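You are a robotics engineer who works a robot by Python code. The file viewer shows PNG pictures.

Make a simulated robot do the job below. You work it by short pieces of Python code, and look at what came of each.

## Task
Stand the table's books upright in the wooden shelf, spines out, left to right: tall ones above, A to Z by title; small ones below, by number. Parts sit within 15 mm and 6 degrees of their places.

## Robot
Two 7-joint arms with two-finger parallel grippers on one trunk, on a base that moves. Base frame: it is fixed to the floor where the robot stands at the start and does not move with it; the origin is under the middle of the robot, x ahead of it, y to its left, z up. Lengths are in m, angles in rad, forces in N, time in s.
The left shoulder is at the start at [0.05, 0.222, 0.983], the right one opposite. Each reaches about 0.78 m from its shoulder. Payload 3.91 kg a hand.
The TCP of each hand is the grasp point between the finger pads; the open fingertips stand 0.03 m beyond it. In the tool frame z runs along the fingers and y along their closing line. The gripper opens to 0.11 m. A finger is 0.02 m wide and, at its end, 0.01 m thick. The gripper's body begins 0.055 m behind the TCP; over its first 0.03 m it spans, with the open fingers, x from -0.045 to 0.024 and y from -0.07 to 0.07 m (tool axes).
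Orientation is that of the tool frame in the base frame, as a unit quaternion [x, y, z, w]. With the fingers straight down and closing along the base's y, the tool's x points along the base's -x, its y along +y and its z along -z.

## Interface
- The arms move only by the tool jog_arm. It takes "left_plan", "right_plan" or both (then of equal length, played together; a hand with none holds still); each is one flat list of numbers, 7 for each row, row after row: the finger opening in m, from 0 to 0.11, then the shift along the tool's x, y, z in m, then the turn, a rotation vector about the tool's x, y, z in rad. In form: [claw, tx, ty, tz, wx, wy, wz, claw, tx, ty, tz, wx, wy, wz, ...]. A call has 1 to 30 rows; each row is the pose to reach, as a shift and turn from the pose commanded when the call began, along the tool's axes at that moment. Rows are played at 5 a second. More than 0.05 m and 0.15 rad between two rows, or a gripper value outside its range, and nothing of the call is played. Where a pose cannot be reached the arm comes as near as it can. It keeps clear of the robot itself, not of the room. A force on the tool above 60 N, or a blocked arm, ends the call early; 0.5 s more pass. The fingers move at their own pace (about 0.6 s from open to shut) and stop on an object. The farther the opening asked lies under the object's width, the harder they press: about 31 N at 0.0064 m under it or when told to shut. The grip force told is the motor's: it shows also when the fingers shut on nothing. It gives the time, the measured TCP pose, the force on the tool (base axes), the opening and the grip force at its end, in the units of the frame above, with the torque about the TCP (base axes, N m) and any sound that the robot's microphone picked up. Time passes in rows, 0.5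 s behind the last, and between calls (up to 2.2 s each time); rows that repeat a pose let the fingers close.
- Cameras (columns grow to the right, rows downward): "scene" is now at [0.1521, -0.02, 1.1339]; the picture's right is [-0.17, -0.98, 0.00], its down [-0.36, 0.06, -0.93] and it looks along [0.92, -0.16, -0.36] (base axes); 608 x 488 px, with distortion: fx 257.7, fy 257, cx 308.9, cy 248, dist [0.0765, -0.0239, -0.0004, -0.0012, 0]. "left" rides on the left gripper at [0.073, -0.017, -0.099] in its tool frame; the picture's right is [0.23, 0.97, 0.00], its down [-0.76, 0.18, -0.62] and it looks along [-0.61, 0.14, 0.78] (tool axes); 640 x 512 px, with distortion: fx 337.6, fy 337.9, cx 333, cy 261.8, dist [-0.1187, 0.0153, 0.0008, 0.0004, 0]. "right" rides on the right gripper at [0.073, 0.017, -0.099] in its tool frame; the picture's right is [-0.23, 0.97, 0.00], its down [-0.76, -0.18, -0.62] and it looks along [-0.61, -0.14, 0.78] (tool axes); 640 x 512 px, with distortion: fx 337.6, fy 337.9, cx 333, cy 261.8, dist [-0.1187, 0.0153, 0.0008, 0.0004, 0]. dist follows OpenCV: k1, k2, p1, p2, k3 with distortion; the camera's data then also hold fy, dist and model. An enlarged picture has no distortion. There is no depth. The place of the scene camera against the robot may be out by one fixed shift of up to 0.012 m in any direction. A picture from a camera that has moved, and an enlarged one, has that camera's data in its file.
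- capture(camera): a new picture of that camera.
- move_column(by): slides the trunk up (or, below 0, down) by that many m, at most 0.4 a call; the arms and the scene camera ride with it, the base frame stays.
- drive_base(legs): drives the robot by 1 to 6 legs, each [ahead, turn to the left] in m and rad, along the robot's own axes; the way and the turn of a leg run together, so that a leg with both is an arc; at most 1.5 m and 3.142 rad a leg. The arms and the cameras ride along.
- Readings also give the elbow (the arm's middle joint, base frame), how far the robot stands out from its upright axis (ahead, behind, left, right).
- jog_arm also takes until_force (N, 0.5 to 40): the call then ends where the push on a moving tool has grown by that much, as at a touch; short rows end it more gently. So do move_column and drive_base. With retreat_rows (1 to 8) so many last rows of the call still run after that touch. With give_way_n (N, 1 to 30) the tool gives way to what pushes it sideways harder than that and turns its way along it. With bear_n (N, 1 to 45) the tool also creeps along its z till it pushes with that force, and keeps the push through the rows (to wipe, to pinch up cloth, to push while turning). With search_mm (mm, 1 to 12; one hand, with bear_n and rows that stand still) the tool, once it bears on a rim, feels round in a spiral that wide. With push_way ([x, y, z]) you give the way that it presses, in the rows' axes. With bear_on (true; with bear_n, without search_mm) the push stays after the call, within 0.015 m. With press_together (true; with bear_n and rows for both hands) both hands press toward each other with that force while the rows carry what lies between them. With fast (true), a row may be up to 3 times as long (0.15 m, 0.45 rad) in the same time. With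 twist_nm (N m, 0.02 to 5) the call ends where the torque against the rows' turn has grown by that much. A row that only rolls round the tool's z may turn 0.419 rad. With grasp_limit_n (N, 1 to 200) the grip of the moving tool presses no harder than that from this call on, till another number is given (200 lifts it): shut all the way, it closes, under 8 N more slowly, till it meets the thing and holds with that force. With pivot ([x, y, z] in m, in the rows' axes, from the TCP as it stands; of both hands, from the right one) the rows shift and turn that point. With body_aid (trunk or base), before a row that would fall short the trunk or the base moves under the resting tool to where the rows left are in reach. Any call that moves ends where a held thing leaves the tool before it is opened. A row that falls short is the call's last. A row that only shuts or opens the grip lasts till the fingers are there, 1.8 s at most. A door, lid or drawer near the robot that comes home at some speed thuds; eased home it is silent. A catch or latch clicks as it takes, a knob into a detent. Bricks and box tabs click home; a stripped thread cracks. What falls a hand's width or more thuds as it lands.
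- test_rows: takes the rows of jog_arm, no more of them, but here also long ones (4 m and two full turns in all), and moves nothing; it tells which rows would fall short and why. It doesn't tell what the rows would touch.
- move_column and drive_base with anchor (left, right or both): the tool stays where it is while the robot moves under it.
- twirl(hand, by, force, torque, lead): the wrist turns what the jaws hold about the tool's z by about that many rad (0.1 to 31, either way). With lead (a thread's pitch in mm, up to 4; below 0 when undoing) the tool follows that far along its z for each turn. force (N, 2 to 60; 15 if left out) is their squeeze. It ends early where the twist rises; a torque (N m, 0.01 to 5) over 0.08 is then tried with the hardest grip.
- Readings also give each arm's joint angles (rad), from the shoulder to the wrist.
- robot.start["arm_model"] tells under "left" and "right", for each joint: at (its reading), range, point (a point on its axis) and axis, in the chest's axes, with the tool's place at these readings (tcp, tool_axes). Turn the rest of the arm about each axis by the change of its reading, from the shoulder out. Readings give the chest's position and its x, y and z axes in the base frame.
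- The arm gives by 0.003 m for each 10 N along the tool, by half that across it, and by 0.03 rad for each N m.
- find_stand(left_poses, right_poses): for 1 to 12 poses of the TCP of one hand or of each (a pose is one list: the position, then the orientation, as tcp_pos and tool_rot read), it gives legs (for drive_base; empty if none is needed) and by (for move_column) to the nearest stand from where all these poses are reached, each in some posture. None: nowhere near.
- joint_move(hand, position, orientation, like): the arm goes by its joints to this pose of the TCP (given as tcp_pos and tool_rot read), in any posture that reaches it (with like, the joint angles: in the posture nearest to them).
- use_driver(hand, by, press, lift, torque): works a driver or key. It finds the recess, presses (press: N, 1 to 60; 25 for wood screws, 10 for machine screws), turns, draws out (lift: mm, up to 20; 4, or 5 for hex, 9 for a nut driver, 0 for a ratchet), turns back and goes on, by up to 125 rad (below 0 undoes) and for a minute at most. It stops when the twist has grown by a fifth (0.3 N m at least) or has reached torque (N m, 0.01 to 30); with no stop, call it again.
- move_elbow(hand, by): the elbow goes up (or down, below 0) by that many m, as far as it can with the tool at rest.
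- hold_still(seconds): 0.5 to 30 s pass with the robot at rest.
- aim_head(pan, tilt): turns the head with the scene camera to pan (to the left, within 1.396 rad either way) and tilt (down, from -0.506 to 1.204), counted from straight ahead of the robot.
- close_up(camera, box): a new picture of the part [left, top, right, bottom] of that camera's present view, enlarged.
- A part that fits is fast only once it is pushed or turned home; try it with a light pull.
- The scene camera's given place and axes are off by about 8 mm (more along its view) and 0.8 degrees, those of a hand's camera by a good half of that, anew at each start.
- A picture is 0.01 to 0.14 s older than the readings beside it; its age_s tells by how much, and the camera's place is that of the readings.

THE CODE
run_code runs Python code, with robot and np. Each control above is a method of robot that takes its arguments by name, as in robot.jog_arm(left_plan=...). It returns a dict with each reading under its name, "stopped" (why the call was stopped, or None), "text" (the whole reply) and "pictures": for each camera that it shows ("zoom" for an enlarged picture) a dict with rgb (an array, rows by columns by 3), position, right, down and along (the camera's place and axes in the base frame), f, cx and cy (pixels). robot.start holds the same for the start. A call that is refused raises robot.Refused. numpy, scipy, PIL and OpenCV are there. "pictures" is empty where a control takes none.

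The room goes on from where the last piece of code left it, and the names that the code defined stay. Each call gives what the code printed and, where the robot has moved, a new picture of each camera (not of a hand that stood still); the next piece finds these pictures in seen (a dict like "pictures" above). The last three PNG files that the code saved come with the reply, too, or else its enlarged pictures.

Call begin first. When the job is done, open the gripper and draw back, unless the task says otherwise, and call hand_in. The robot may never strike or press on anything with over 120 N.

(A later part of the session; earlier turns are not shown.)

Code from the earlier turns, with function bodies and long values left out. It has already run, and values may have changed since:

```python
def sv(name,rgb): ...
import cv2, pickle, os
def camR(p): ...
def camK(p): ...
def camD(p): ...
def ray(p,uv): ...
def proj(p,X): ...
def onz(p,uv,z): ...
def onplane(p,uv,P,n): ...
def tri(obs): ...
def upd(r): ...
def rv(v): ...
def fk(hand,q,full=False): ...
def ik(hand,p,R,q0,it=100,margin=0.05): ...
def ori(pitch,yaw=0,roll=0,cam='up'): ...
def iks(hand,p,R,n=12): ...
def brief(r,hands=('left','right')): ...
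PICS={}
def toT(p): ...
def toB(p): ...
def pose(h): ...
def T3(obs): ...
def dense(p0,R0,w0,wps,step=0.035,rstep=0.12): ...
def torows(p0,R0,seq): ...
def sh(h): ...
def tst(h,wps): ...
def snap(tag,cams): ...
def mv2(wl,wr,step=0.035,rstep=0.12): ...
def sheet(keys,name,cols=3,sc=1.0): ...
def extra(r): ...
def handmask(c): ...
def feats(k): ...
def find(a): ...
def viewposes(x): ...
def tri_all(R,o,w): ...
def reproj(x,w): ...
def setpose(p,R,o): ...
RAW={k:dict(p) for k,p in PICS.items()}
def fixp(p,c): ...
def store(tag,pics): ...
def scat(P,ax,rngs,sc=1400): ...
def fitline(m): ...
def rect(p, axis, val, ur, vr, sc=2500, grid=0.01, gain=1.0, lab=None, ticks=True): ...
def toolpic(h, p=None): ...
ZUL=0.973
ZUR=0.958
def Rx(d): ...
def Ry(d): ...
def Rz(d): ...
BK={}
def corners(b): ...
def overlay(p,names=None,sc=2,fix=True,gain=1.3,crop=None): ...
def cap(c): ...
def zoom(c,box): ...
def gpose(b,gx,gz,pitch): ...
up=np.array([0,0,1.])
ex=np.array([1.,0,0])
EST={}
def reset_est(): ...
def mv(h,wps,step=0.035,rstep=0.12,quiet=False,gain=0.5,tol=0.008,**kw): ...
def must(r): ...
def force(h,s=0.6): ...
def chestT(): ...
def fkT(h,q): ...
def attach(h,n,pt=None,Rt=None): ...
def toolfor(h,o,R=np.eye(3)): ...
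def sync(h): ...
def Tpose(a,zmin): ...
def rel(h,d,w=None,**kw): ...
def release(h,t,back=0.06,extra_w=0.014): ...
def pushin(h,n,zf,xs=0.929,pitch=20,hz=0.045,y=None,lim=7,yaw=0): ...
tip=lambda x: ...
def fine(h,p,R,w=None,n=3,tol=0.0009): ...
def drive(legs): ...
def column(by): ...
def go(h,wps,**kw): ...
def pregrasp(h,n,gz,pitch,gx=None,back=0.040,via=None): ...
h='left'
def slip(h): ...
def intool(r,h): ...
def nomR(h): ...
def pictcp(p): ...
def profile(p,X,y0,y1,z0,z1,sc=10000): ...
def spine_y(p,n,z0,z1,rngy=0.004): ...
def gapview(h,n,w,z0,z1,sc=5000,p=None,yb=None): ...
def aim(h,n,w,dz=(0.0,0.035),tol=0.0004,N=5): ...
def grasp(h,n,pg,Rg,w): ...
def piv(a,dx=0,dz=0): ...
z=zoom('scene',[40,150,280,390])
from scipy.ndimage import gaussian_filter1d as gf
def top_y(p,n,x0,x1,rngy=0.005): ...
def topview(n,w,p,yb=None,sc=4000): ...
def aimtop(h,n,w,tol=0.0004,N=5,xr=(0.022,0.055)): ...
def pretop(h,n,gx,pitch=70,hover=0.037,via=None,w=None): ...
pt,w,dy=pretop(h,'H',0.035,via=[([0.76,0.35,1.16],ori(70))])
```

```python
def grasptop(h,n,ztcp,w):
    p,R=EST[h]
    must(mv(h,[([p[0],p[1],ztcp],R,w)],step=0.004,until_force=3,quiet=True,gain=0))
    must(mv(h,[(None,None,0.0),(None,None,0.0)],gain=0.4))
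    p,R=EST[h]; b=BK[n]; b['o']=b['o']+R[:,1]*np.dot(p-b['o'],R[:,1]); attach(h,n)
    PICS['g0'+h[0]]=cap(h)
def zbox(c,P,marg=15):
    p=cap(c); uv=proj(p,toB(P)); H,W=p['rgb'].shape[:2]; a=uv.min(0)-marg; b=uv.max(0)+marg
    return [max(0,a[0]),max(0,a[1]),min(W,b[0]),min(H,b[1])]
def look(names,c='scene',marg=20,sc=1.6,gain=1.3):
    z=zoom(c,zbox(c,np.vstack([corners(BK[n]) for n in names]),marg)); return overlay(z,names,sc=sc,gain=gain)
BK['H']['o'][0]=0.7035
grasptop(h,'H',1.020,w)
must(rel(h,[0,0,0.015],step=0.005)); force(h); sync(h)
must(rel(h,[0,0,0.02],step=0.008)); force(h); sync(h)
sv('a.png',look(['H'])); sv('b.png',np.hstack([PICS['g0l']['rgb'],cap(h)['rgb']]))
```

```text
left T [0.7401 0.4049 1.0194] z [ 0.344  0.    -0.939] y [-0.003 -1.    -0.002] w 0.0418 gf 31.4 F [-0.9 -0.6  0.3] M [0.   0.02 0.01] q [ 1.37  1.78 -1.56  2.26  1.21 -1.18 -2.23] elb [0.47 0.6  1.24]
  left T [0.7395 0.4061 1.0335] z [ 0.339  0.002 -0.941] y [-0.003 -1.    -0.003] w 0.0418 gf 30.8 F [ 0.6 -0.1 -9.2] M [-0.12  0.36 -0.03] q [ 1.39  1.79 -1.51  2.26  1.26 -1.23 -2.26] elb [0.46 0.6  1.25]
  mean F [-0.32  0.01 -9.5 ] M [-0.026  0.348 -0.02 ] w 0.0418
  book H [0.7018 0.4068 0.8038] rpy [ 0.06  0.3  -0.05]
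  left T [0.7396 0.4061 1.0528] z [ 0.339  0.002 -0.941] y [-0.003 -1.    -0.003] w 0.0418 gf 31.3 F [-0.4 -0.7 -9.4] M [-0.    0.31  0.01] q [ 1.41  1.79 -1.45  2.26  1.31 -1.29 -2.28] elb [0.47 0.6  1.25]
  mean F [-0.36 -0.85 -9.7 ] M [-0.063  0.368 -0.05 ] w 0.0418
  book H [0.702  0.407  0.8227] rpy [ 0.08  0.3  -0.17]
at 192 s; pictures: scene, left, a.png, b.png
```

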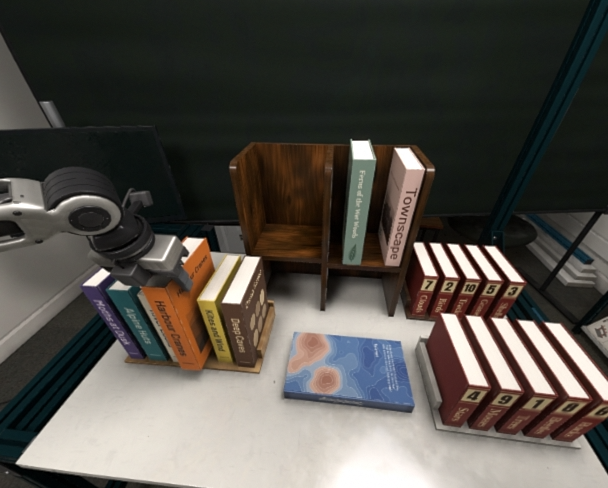

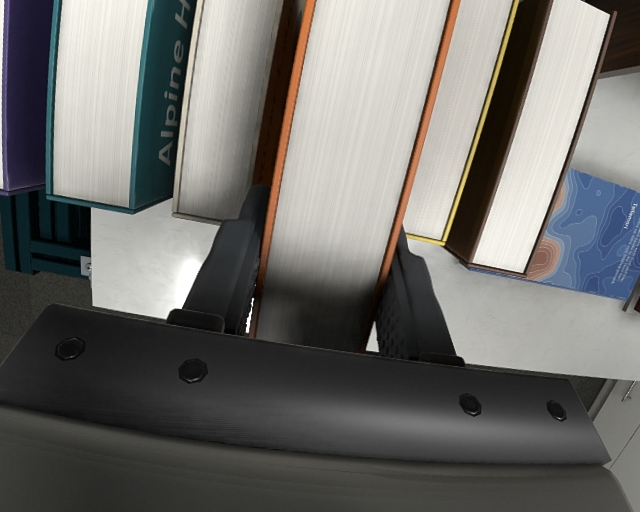

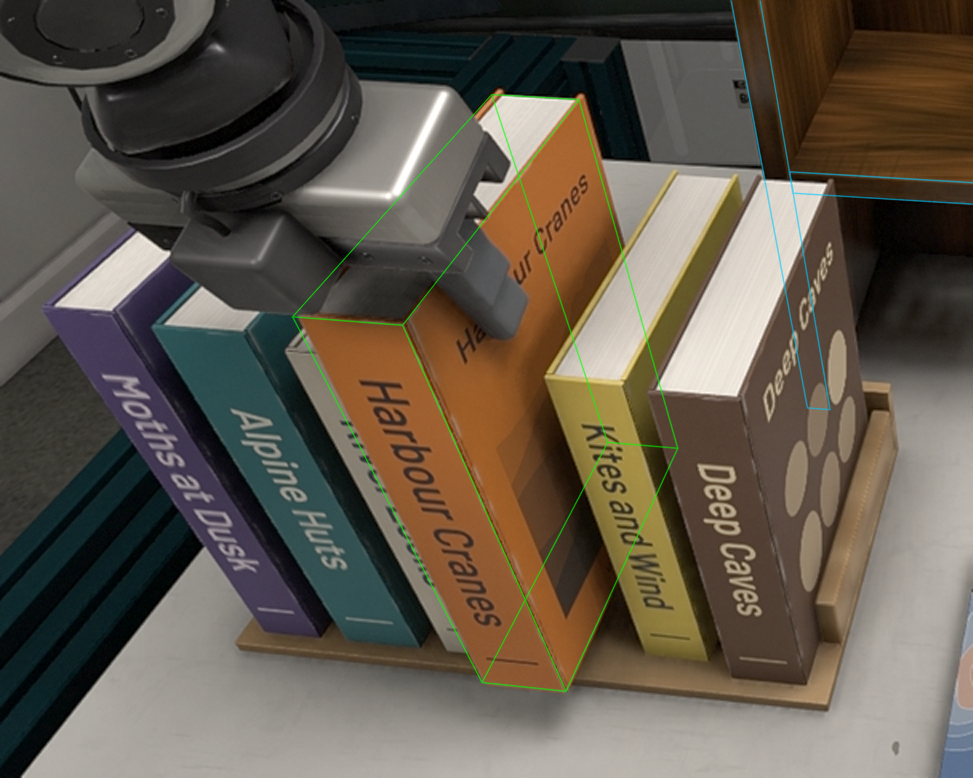

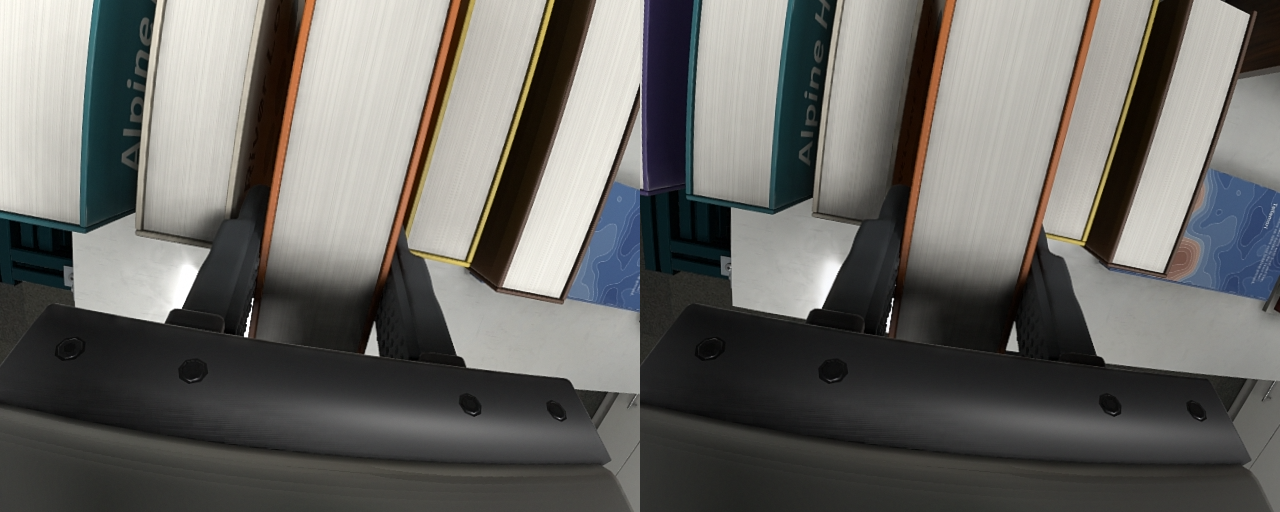

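```python
old={'v2l':(0.619,0.381,1.1528),'v2r':(0.6008,-0.1504,1.1197),'v3l':(0.5999,0.2992,1.1185),'v3r':(0.5977,-0.0791,1.0789),'v4l':(0.7003,0.3299,1.2009),'v4r':(0.6999,-0.0591,1.2013),'v6l':(0.6397,0.3625,1.1642),'v6r':(0.6433,-0.1388,1.1611),'v7l':(0.7013,0.4177,1.1682),'v7r':(0.6811,-0.1996,1.1187),'v8l':(0.8201,0.4202,1.1508),'v8r':(0.857,-0.2001,1.0976),'v9l':(0.7185,0.2826,1.1511),'v9r':(0.7389,-0.0514,1.1188)}
for k,v in old.items():
    rd=toT(rv([0,0,-0.32])@np.array(v)); a=pictcp(fixp(RAW[k],RAW[k]['cam']))[0]; b=pictcp(PICS[k])[0]; print(k,'reading-BA',((rd-b)*1000).round(1),'pic-BA',((a-b)*1000).round(1))
def cmp(h):
    p,R=pictcp(cap(h)); print('  pic tcp',p.round(4),'reading-pic',((pose(h)[0]-p)*1000).round(1),'est-pic',((EST[h][0]-p)*1000).round(1)); return p
cmp(h)
p,R=EST[h]
go(h,[(p+0.235*up,R)],step=0.025); cmp(h)
go(h,[toolfor(h,[0.745,0.175,1.055]),toolfor(h,[0.755,0.175,0.983])],step=0.025); force(h); sync(h); cmp(h)
sv('a.png',look(['H']))
```

```text
v2l reading-BA [0.7 1.3 1.6] pic-BA [ 0.4  0.3 -0.8]
v2r reading-BA [ 1.9 -1.1  1.4] pic-BA [0.2 1.4 0.8]
v3l reading-BA [ 0.1  0.8 -0.1] pic-BA [-0.8  0.5  0.5]
v3r reading-BA [ 0.8 -1.   0.6] pic-BA [-1.  -0.2  0.6]
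v4l reading-BA [ 1.  -0.7  1.7] pic-BA [-0.1 -0.2  1.2]
v4r reading-BA [0.7 1.4 1.2] pic-BA [ 0.2 -0.7  0.2]
v6l reading-BA [-1.3  0.6  1. ] pic-BA [ 0.   0.1 -0.4]
v6r reading-BA [-0.6 -0.7  1.1] pic-BA [ 1.3  1.1 -0.6]
v7l reading-BA [0.2 0.4 0.5] pic-BA [-0.5 -0.1 -0.6]
v7r reading-BA [ 0.  -0.6 -0.4] pic-BA [-0.6 -0.5  0.5]
v8l reading-BA [1.1 1.3 0.7] pic-BA [ 0.  -0.6  0.6]
v8r reading-BA [-0.5 -0.  -1. ] pic-BA [ 0.8  0.5 -0.4]
v9l reading-BA [-0.3  0.1  0.4] pic-BA [ 0.5  0.3 -0.8]
v9r reading-BA [-0.8 -0.6 -0.6] pic-BA [ 0.2 -0.2 -0.9]
  pic tcp [0.7397 0.4045 1.0524] reading-pic [-0.2  1.6 -0.1] est-pic [-0.1  1.1  1.1]
  left T [0.7408 0.4062 1.2892] z [ 0.336  0.004 -0.942] y [-0.    -1.    -0.004] w 0.0418 gf 31.3 F [-1.1  0.4 -9.8] M [-0.02  0.31 -0.04] q [ 2.64  1.46 -1.85  1.93  1.7  -2.02 -2.35] elb [0.53 0.58 1.28]
  pic tcp [0.74   0.4043 1.2878] reading-pic [0.8 1.9 1.4] est-pic [0.3 1.6 1. ]
  left T [0.7907 0.1726 1.2125] z [ 0.345 -0.001 -0.939] y [ 0.    -1.     0.001] w 0.0418 gf 31.0 F [ 0.5 -0.4 -9.5] M [0.01 0.41 0.03] q [ 2.3   0.82 -1.96  1.87  1.73 -1.5  -1.83] elb [0.63 0.45 1.37]
  mean F [ 0.6  -0.23 -9.7 ] M [-0.037  0.418  0.01 ] w 0.0418
  book H [0.7546 0.1724 0.9829] rpy [-0.15 -0.08  0.14]
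  pic tcp [0.7911 0.1721 1.2127] reading-pic [-0.5  0.6  0. ] est-pic [-0.   1.5 -0.1]
at 199 s; pictures: scene, left, a.png
```

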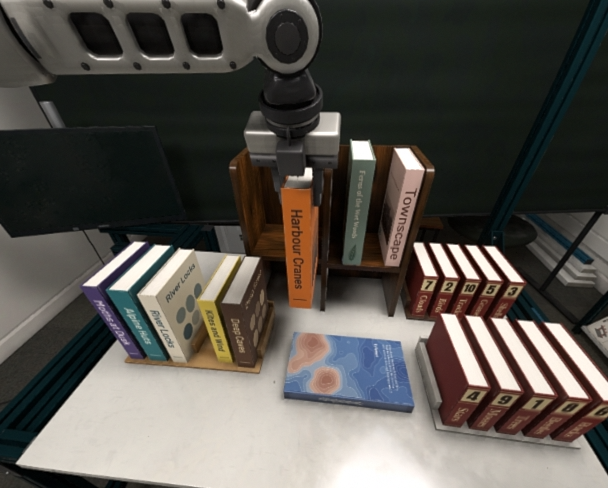

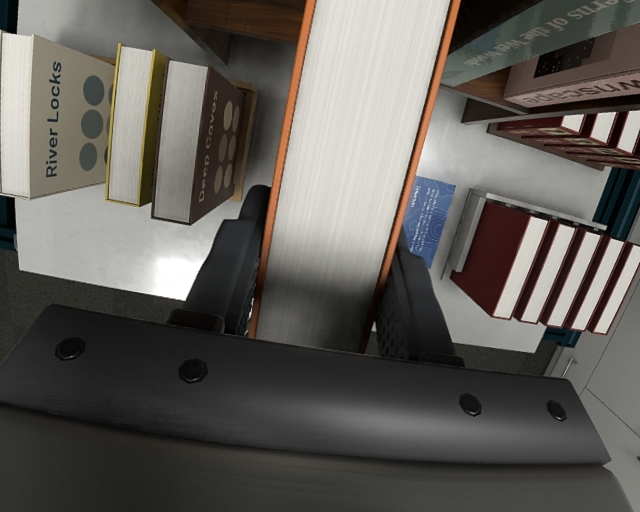

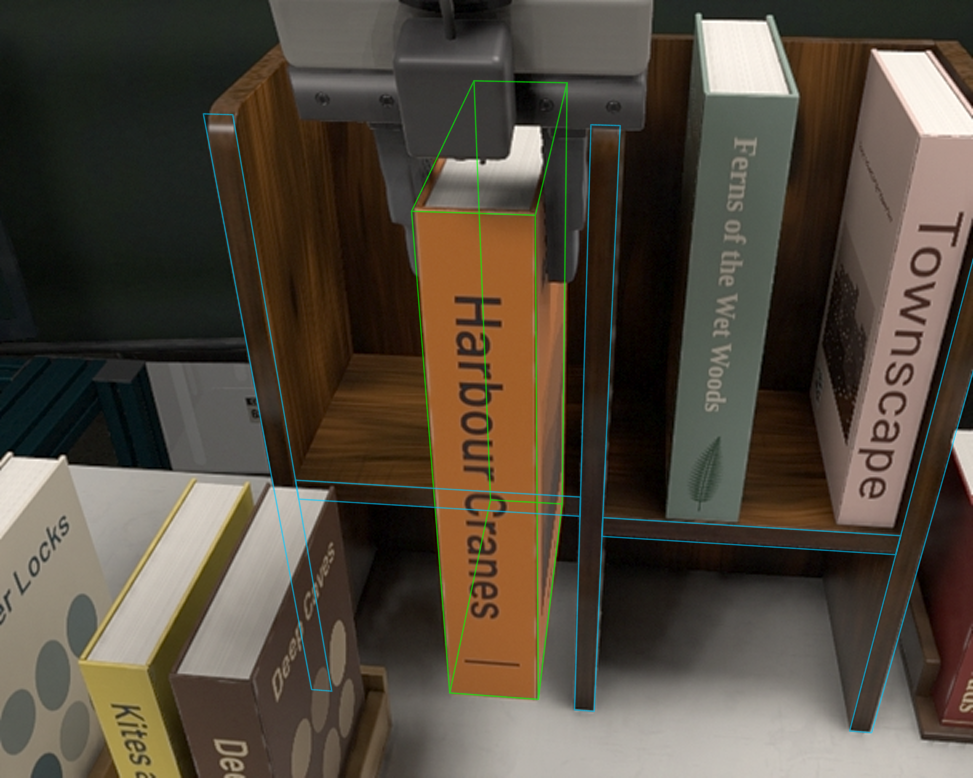

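```python
def sidetouch(h,x,z,ys,sgn):
    F0,M0=force(h)
    for y in ys:
        must(mv(h,[toolfor(h,[x,y,z])],quiet=True,gain=0.1)); F,M=force(h); print('   y cmd %.4f'%y,'dFy %.2f'%(F[1]-F0[1]),'dM',(M-M0).round(2))
        if -sgn*(F[1]-F0[1])>1.6 or np.hypot(M[0]-M0[0],M[2]-M0[2])>0.15:
            must(rel(h,[0,-sgn*0.0012,0],gain=0,quiet=True)); return y-sgn*0.0012
    return y
def setdown(h,W,maxd=0.012):
    # lower until the floor bears the weight W
    F,M=force(h); z0=EST[h][0][2]
    r=rel(h,[0,0,-maxd],step=0.0008,until_force=max(1.8,0.6*W),quiet=True,gain=0.3)
    for i in range(8):
        F,M=force(h)
        if F[2]>-0.12*W-0.3: break
        must(rel(h,[0,0,-min(0.0012,0.0004+0.00025*-F[2])],gain=0,quiet=True))
    sync(h)
must(mv(h,[toolfor(h,[0.80,0.170,0.980]),toolfor(h,[0.865,0.169,0.979])],step=0.008,until_force=5)); sync(h)
y=sidetouch(h,0.865,0.978,[0.166,0.1645,0.1635,0.1625,0.1615],-1); print(y)
setdown(h,9.6)
sv('a.png',look(['H']))
```

```text
left T [0.9029 0.1681 1.2116] z [ 0.345 -0.001 -0.939] y [-0.002 -1.     0.001] w 0.0418 gf 31.1 F [-0.2 -0.5 -9.5] M [-0.02  0.37  0.03] q [ 2.15  0.67 -1.97  1.39  1.71 -1.44 -2.14] elb [0.66 0.4  1.36]
  book H [0.8669 0.1681 0.9818] rpy [-0.13 -0.07  0.03]
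  mean F [-0.38 -0.12 -9.8 ] M [ 0.006  0.348 -0.03 ] w 0.0418
  mean F [ 0.41 -0.29 -8.4 ] M [ 0.019  0.341 -0.02 ] w 0.0418
   y cmd 0.1660 dFy -0.17 dM [ 0.01 -0.01  0.01]
  mean F [ 0.54 -0.04 -9.4 ] M [-0.003  0.376 -0.02 ] w 0.0418
   y cmd 0.1645 dFy 0.08 dM [-0.01  0.03  0.01]
  mean F [ 1.5   0.58 -8.7 ] M [-0.009  0.395  0.02 ] w 0.0418
   y cmd 0.1635 dFy 0.70 dM [-0.01  0.05  0.05]
  mean F [ 0.37  1.48 -9.5 ] M [0.05  0.341 0.05 ] w 0.0418
   y cmd 0.1625 dFy 1.60 dM [ 0.04 -0.01  0.08]
  mean F [-0.5   4.25 -7.7 ] M [-0.023  0.339  0.16 ] w 0.0418
   y cmd 0.1615 dFy 4.37 dM [-0.03 -0.01  0.19]
0.1627
  mean F [-0.62  0.96 -8.7 ] M [-0.01   0.332  0.14 ] w 0.0418
  note: stopped in row 10 (left hand): the force on the tool changed by as much as was asked; the commanded pose now lies on the row's line, as far along as the tool got
  !! stopped stopped in row 10 (left hand): the force on the tool changed by as much as was asked; the commanded pose now lies on the row's line, as far along as the tool got err 0.0082 0.006
  mean F [-0.28  0.23 -7.5 ] M [-0.02   0.329 -0.02 ] w 0.0418
  mean F [-1.49 -0.26 -6.1 ] M [-0.061  0.295  0.   ] w 0.0418
  mean F [ 0.03  1.9  -0.2 ] M [0.046 0.255 0.02 ] w 0.0418
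  book H [0.8659 0.1633 0.9737] rpy [ 0.01 -0.39  0.17]
at 216 s; pictures: scene, left, a.png
```

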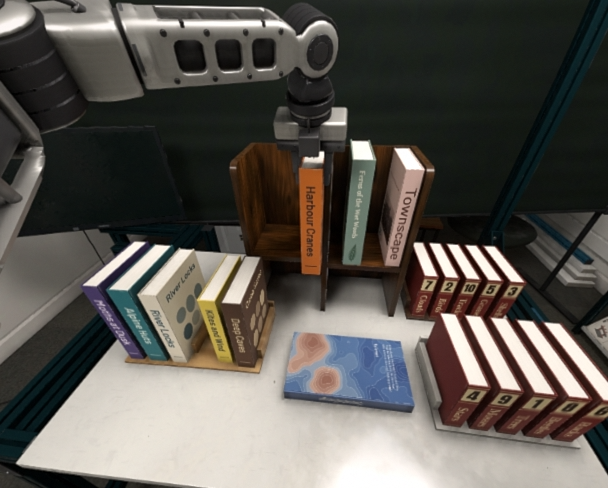

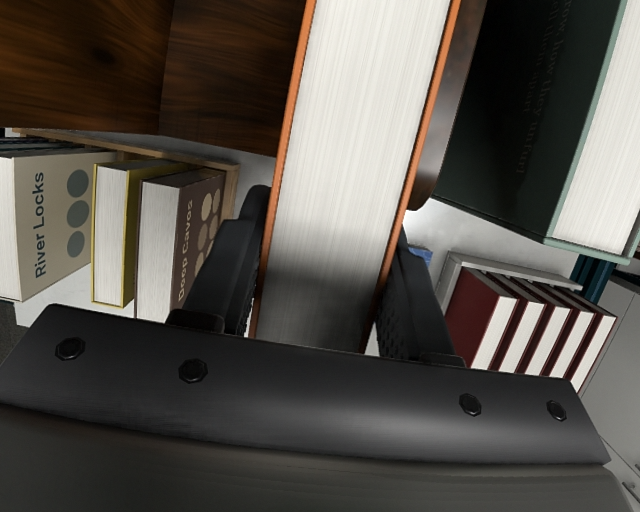

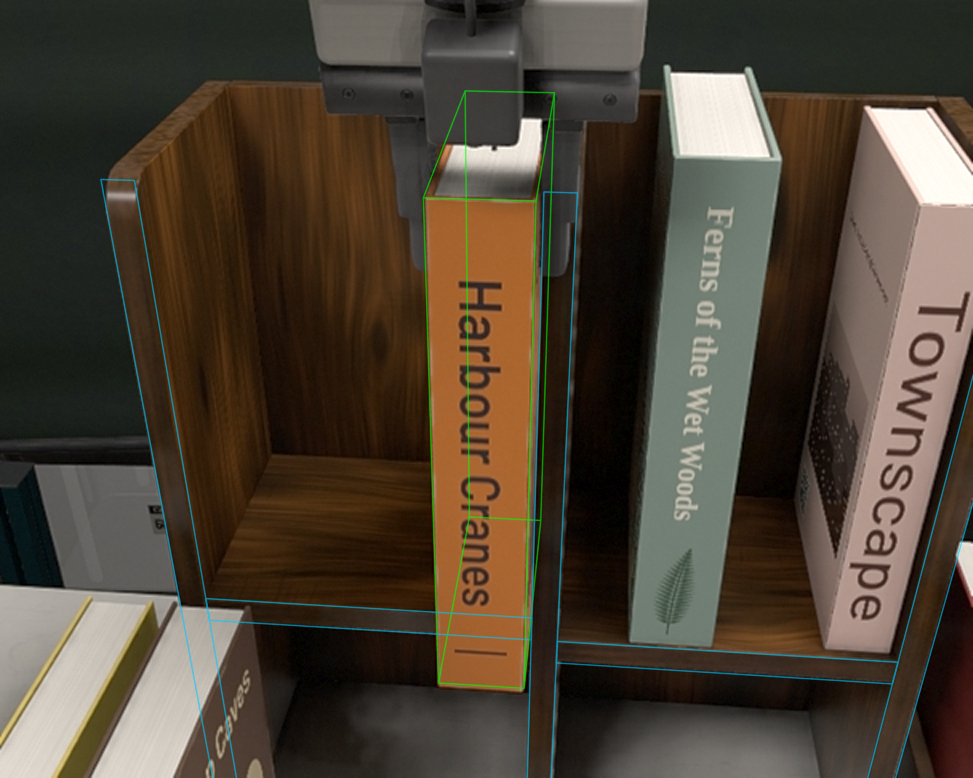

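```python
def pushin(h,n,zf,xs=0.928,pitch=20,hz=0.05,y=None,lim=12,yaw=0):
    b=BK[n]; R=ori(pitch,yaw); off=0.029*R[:,2]+0.0095*R[:,0]; y=b['o'][1] if y is None else y
    tip=lambda x: np.array([x,y,zf+hz])-off
    x0=b['o'][0]
    go(h,[(tip(x0-0.025),R,0.004),(tip(x0-0.012),R,0.004)],step=0.025,quiet=True)
    fine(h,tip(x0-0.007),R,0.004,n=2)
    r=mv(h,[(tip(xs),R,0.004)],step=0.004,until_force=lim,gain=0.3)
    b['o']=np.array([pose(h)[0][0]+off[0],y,zf]); b['R']=np.eye(3); print('  spine now',b['o'].round(4))
    ok=r['ok']; must(rel(h,[-0.05,0,0.02],step=0.02,quiet=True)); return ok
release(h,0.0423,back=0.085)
BK['H'].update(o=np.array([0.865,0.1635,ZUL]),R=np.eye(3))
p,R=EST[h]; go(h,[(p+[-0.01,0,-0.01],ori(20))])
sv('a.png',overlay(cap(h),['H']))
pushin(h,'H',ZUL)
go(h,[([0.82,0.068,1.10],ori(20),0.07)])
sv('b.png',overlay(cap(h),['H','F']))
```

```text
book H [0.8659 0.1633 0.9737] rpy [ 0.01 -0.39  0.17]
  left T [0.8161 0.1646 1.2008] z [ 0.346  0.007 -0.938] y [-0.    -1.    -0.007] w 0.056 gf 0.0 F [ 0.4  0.2 -0.4] M [-0.    0.01  0.01] q [ 2.22  0.78 -1.95  1.78  1.69 -1.48 -1.86] elb [0.64 0.43 1.37]
  left T [0.8061 0.1624 1.1909] z [ 0.939 -0.002 -0.344] y [-0.001 -1.     0.002] w 0.056 gf 0.0 F [-0.1 -0.4  0.8] M [-0.03 -0.04  0.  ] q [ 2.22  0.77 -2.2   2.34  0.62 -1.56 -1.14] elb [0.65 0.43 1.36]
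  left T [0.8961 0.164  1.0233] z [ 0.94   0.002 -0.34 ] y [ 0.001 -1.    -0.004] w 0.0041 gf 0.1 F [-3.5 -0.1  1.8] M [-0.05 -0.03  0.03] q [ 1.62  0.74 -2.16  1.89  0.13 -1.36 -1.08] elb [0.69 0.41 1.24]
  spine now [0.9266 0.1635 0.973 ]
  left T [0.821  0.0679 1.1005] z [ 0.94   0.003 -0.342] y [ 0.004 -1.     0.003] w 0.07 gf 0.0 F [ 0.5 -0.6  0.1] M [-0.03  0.01 -0.01] q [ 1.71  0.48 -1.98  2.02  0.4  -1.71 -1.12] elb [0.7  0.33 1.27]
at 232 s; pictures: scene, left, a.png, b.png
```

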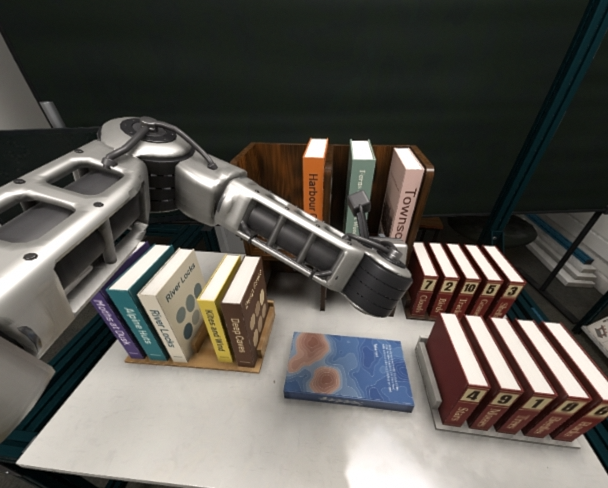

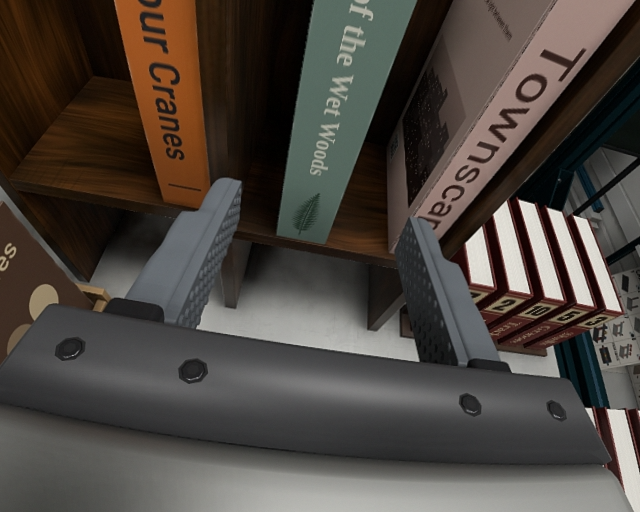

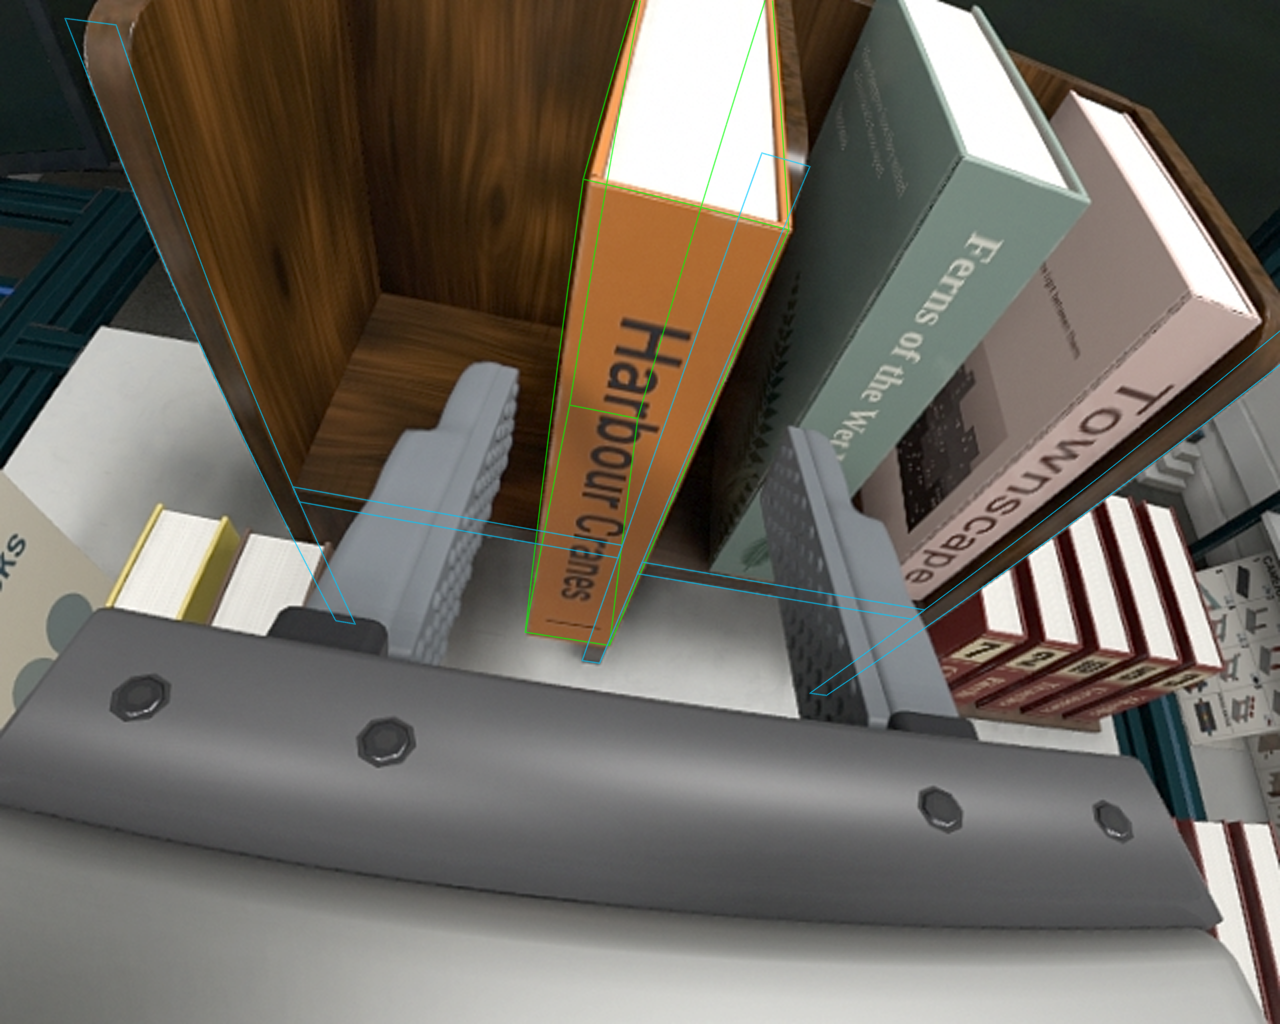

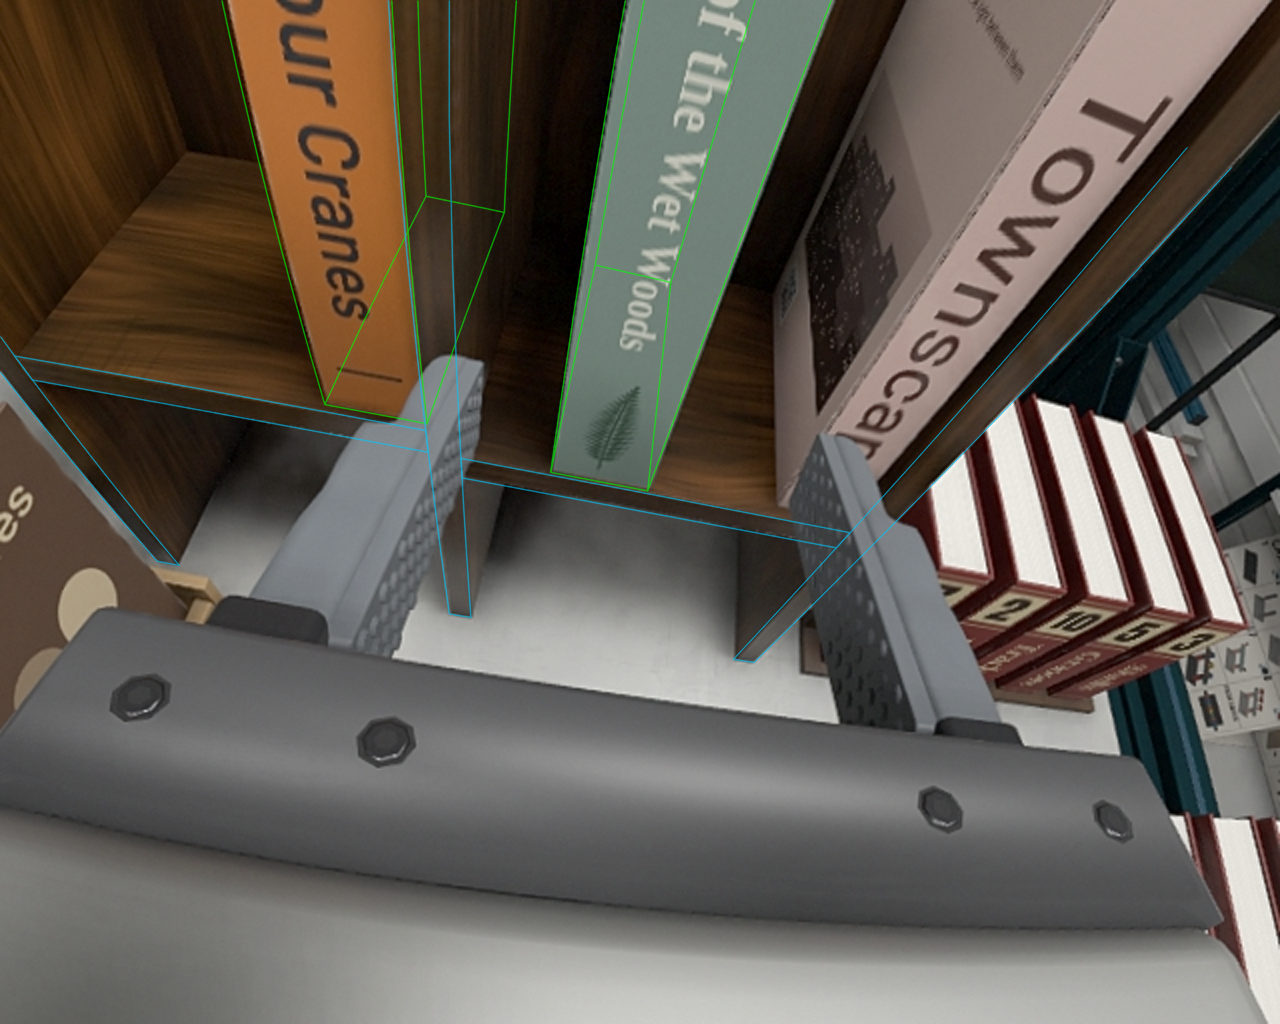

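```python
BK['F']['o']=np.array([0.926,0.068,ZUR]); BK['F']['d']=(0.145,0.043,0.256)
pg,Rg=gpose(BK['F'],0.014,0.14,20); w=0.06
go(h,[(pg-0.055*ex,Rg,w)],quiet=True); fine(h,pg-0.055*ex,Rg,w)
p,yb,dy=aim(h,'F',w,tol=0.0007)
grasp(h,'F',pg,Rg,w)
must(rel(h,[0,0,0.007],step=0.003)); force(h); sync(h); slip(h)
```

```text
aim F dy -0.0009 t 0.0440 y 0.0653
  aim F dy 0.0001 t 0.0440 y 0.0652
  left T [0.939  0.067  1.0977] z [ 0.939  0.001 -0.343] y [-0.001 -1.    -0.005] w 0.0439 gf 31.5 F [ 0.8 -0.4  0.2] M [-0.03 -0.01  0.02] q [ 1.68  0.48 -1.97  1.6   0.39 -1.33 -1.29] elb [0.7  0.33 1.26]
  left T [0.9407 0.0669 1.1042] z [ 0.937  0.001 -0.349] y [-0.001 -1.    -0.004] w 0.0439 gf 31.0 F [ 0.6 -0.5 -3. ] M [ 0.01  0.12 -0.02] q [ 1.69  0.48 -1.97  1.6   0.39 -1.32 -1.29] elb [0.7  0.33 1.27]
  mean F [ 0.16 -0.16 -2.7 ] M [-0.026  0.149 -0.01 ] w 0.0439
  book F [0.9259 0.0679 0.967 ] rpy [0.23 0.2  0.13]
  slip px [-0.08 -0.06] 40
at 239 s; pictures: scene, left
```

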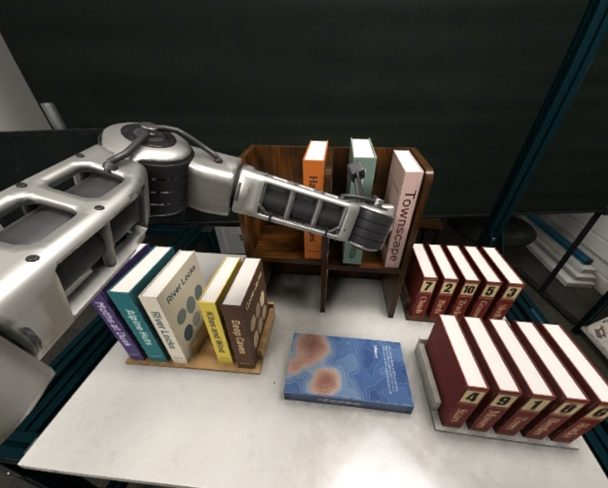

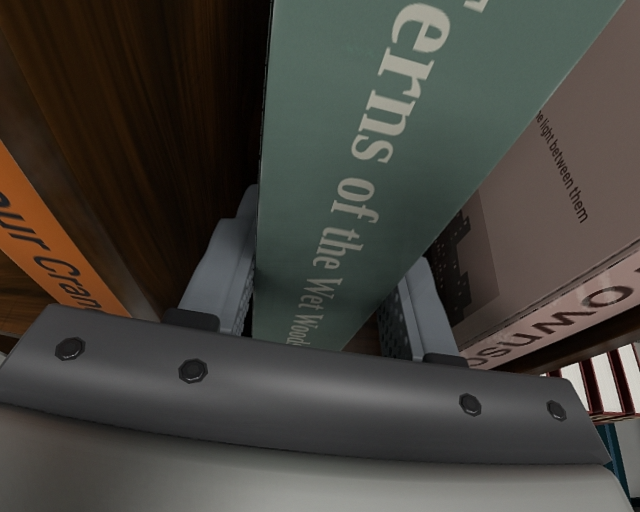

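```python
BK['F']['d']=(0.145,0.044,0.256)
wps=[toolfor(h,[0.871,0.068,0.975]),toolfor(h,[0.871,0.068,1.245]),toolfor(h,[0.871,0.222,1.245]),toolfor(h,[0.871,0.222,1.0])]
print(tst(h,wps))
go(h,wps[:3],step=0.03); sync(h); sv('a.png',look(['F','H']))
go(h,[toolfor(h,[0.871,0.222,1.0])],step=0.025); sync(h)
go(h,[toolfor(h,[0.871,0.213,0.979])],step=0.008); sync(h); slip(h)
sv('b.png',look(['F','H']))
```

```text
every row is in reach
  left T [0.8826 0.2229 1.3831] z [ 0.941  0.003 -0.337] y [ 0.003 -1.    -0.001] w 0.0439 gf 30.7 F [-0.  -0.6 -2.2] M [-0.03  0.16 -0.02] q [ 2.22  0.98 -1.65  1.91  0.91 -1.47 -1.95] elb [0.62 0.48 1.35]
  book F [0.8698 0.223  1.2434] rpy [-0.01 -0.32  0.17]
  left T [0.885  0.2215 1.1395] z [ 0.94  -0.009 -0.341] y [-0.01 -1.    0.  ] w 0.0439 gf 30.8 F [-0.1 -0.3 -2. ] M [0.   0.13 0.  ] q [ 1.77  1.09 -1.94  2.15  0.28 -1.33 -1.43] elb [0.64 0.5  1.27]
  book F [0.8716 0.2216 0.9998] rpy [-0.1  -0.08 -0.56]
  left T [0.8861 0.2136 1.1201] z [ 0.941  0.    -0.337] y [ 0.    -1.    -0.001] w 0.0439 gf 31.4 F [-0.2  0.4 -2.8] M [0.02 0.16 0.03] q [ 1.71  1.04 -1.95  2.12  0.23 -1.36 -1.37] elb [0.65 0.48 1.26]
  book F [0.8733 0.2137 0.9804] rpy [-0.04 -0.32  0.01]
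  slip px [ 0.02 -0.4 ] 40
at 247 s; pictures: scene, left, a.png, b.png
```

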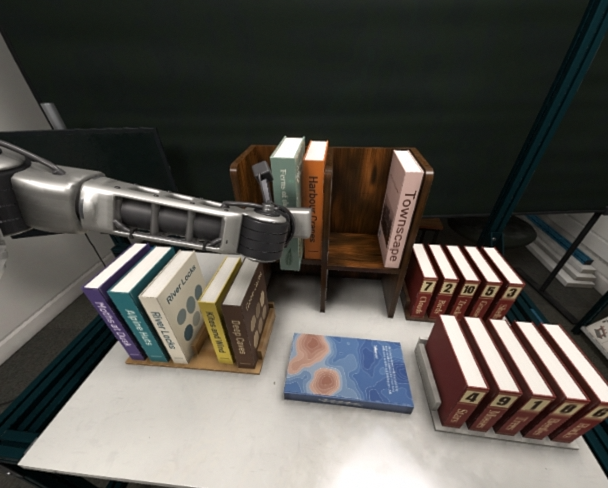

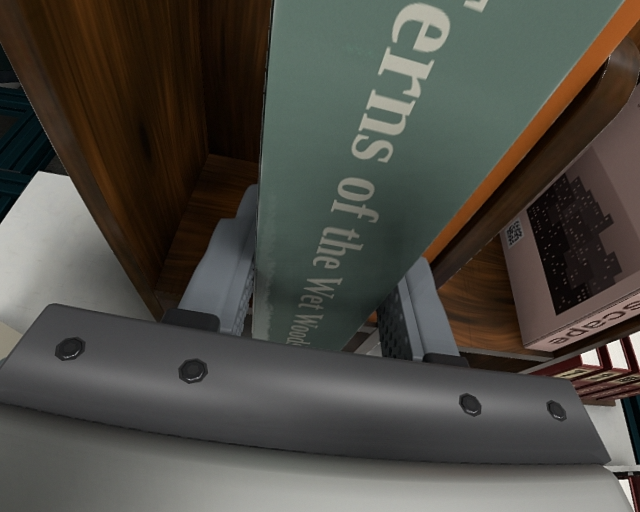

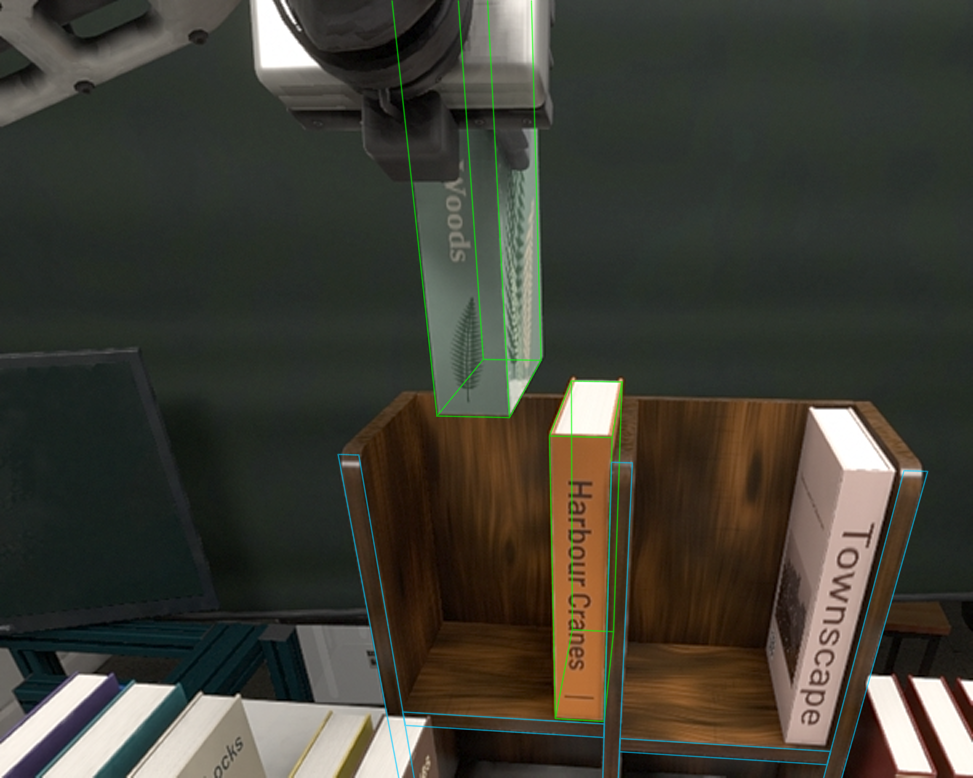

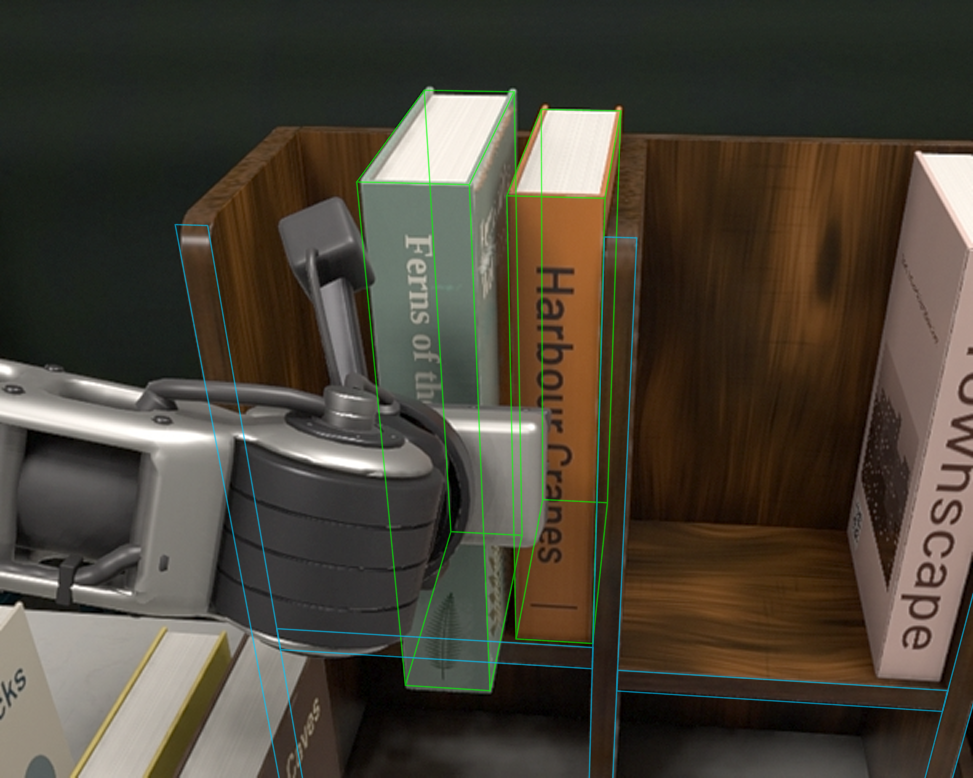

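```python
y=sidetouch(h,0.872,0.978,[0.2095,0.208,0.207,0.206,0.205,0.204],-1); print(y)
setdown(h,2.8)
release(h,0.044,back=0.065)
BK['F'].update(o=np.array([0.872,y+0.0003,ZUL]),R=np.eye(3))
sv('a.png',overlay(cap(h),['F']))
pushin(h,'F',ZUL,xs=0.929)
go(h,[([0.82,0.22,1.12],ori(30)),([0.78,0.30,1.13],ori(70),0.043)])
sv('b.png',look(['F','H']))
```

```text
mean F [ 0.04 -1.14 -2.5 ] M [-0.035  0.146 -0.04 ] w 0.0439
  mean F [-0.79  0.17 -3.4 ] M [-0.019  0.193 -0.01 ] w 0.0439
   y cmd 0.2095 dFy 1.31 dM [0.02 0.05 0.03]
  mean F [-0.05  0.51 -2.5 ] M [-0.026  0.149 -0.03 ] w 0.0439
   y cmd 0.2080 dFy 1.65 dM [0.01 0.   0.01]
0.2092
  mean F [ 0.36  0.53 -2.9 ] M [ 0.018  0.142 -0.02 ] w 0.0439
  note: stopped in row 10 (left hand): the force on the tool changed by as much as was asked; the commanded pose now lies on the row's line, as far along as the tool got
  !! stopped stopped in row 10 (left hand): the force on the tool changed by as much as was asked; the commanded pose now lies on the row's line, as far along as the tool got err 0.0072 0.003
  mean F [-0.69  0.52 -1.3 ] M [-0.007  0.155 -0.02 ] w 0.0439
  mean F [ 0.64  0.62 -1.7 ] M [ 0.008  0.107 -0.01 ] w 0.0439
  mean F [-0.66  0.11 -2.1 ] M [-0.004  0.146 -0.03 ] w 0.0439
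  mean F [ 0.19  0.06 -2.  ] M [0.001 0.063 0.   ] w 0.0439
  mean F [-0.65  0.74  0.3 ] M [0.024 0.091 0.03 ] w 0.0439
  book F [0.8714 0.2092 0.9716] rpy [ 0.12 -0.14  0.15]
  book F [0.8714 0.2092 0.9716] rpy [ 0.12 -0.14  0.15]
  left T [0.8185 0.2065 1.1113] z [ 0.94   0.004 -0.34 ] y [ 0.003 -1.    -0.003] w 0.0581 gf 0.0 F [-0.9 -0.1  1.2] M [-0.01  0.02  0.01] q [ 1.66  1.04 -1.95  2.34  0.18 -1.57 -1.31] elb [0.64 0.49 1.26]
  note: stopped in row 17 (left hand): the force on the tool changed by as much as was asked; the commanded pose now lies on the row's line, as far along as the tool got
  !! stopped stopped in row 17 (left hand): the force on the tool changed by as much as was asked; the commanded pose now lies on the row's line, as far along as the tool got err 0.0079 0.005
  left T [0.8907 0.2094 1.0228] z [ 0.939 -0.003 -0.343] y [-0.002 -1.     0.004] w 0.0042 gf 0.1 F [-2.1  1.3  1.1] M [-0.01 -0.01  0.02] q [ 1.54  0.94 -2.07  1.98  0.02 -1.31 -1.15] elb [0.66 0.46 1.22]
  spine now [0.9212 0.2095 0.973 ]
  left T [0.7802 0.3002 1.1317] z [ 0.341 -0.003 -0.94 ] y [-0.007 -1.     0.   ] w 0.0431 gf 0.0 F [ 0.3  0.3 -0.2] M [-0.01 -0.01 -0.01] q [ 1.97  1.35 -1.76  2.14  1.44 -1.54 -2.02] elb [0.58 0.55 1.27]
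at 271 s; pictures: scene, left, a.png, b.png
```

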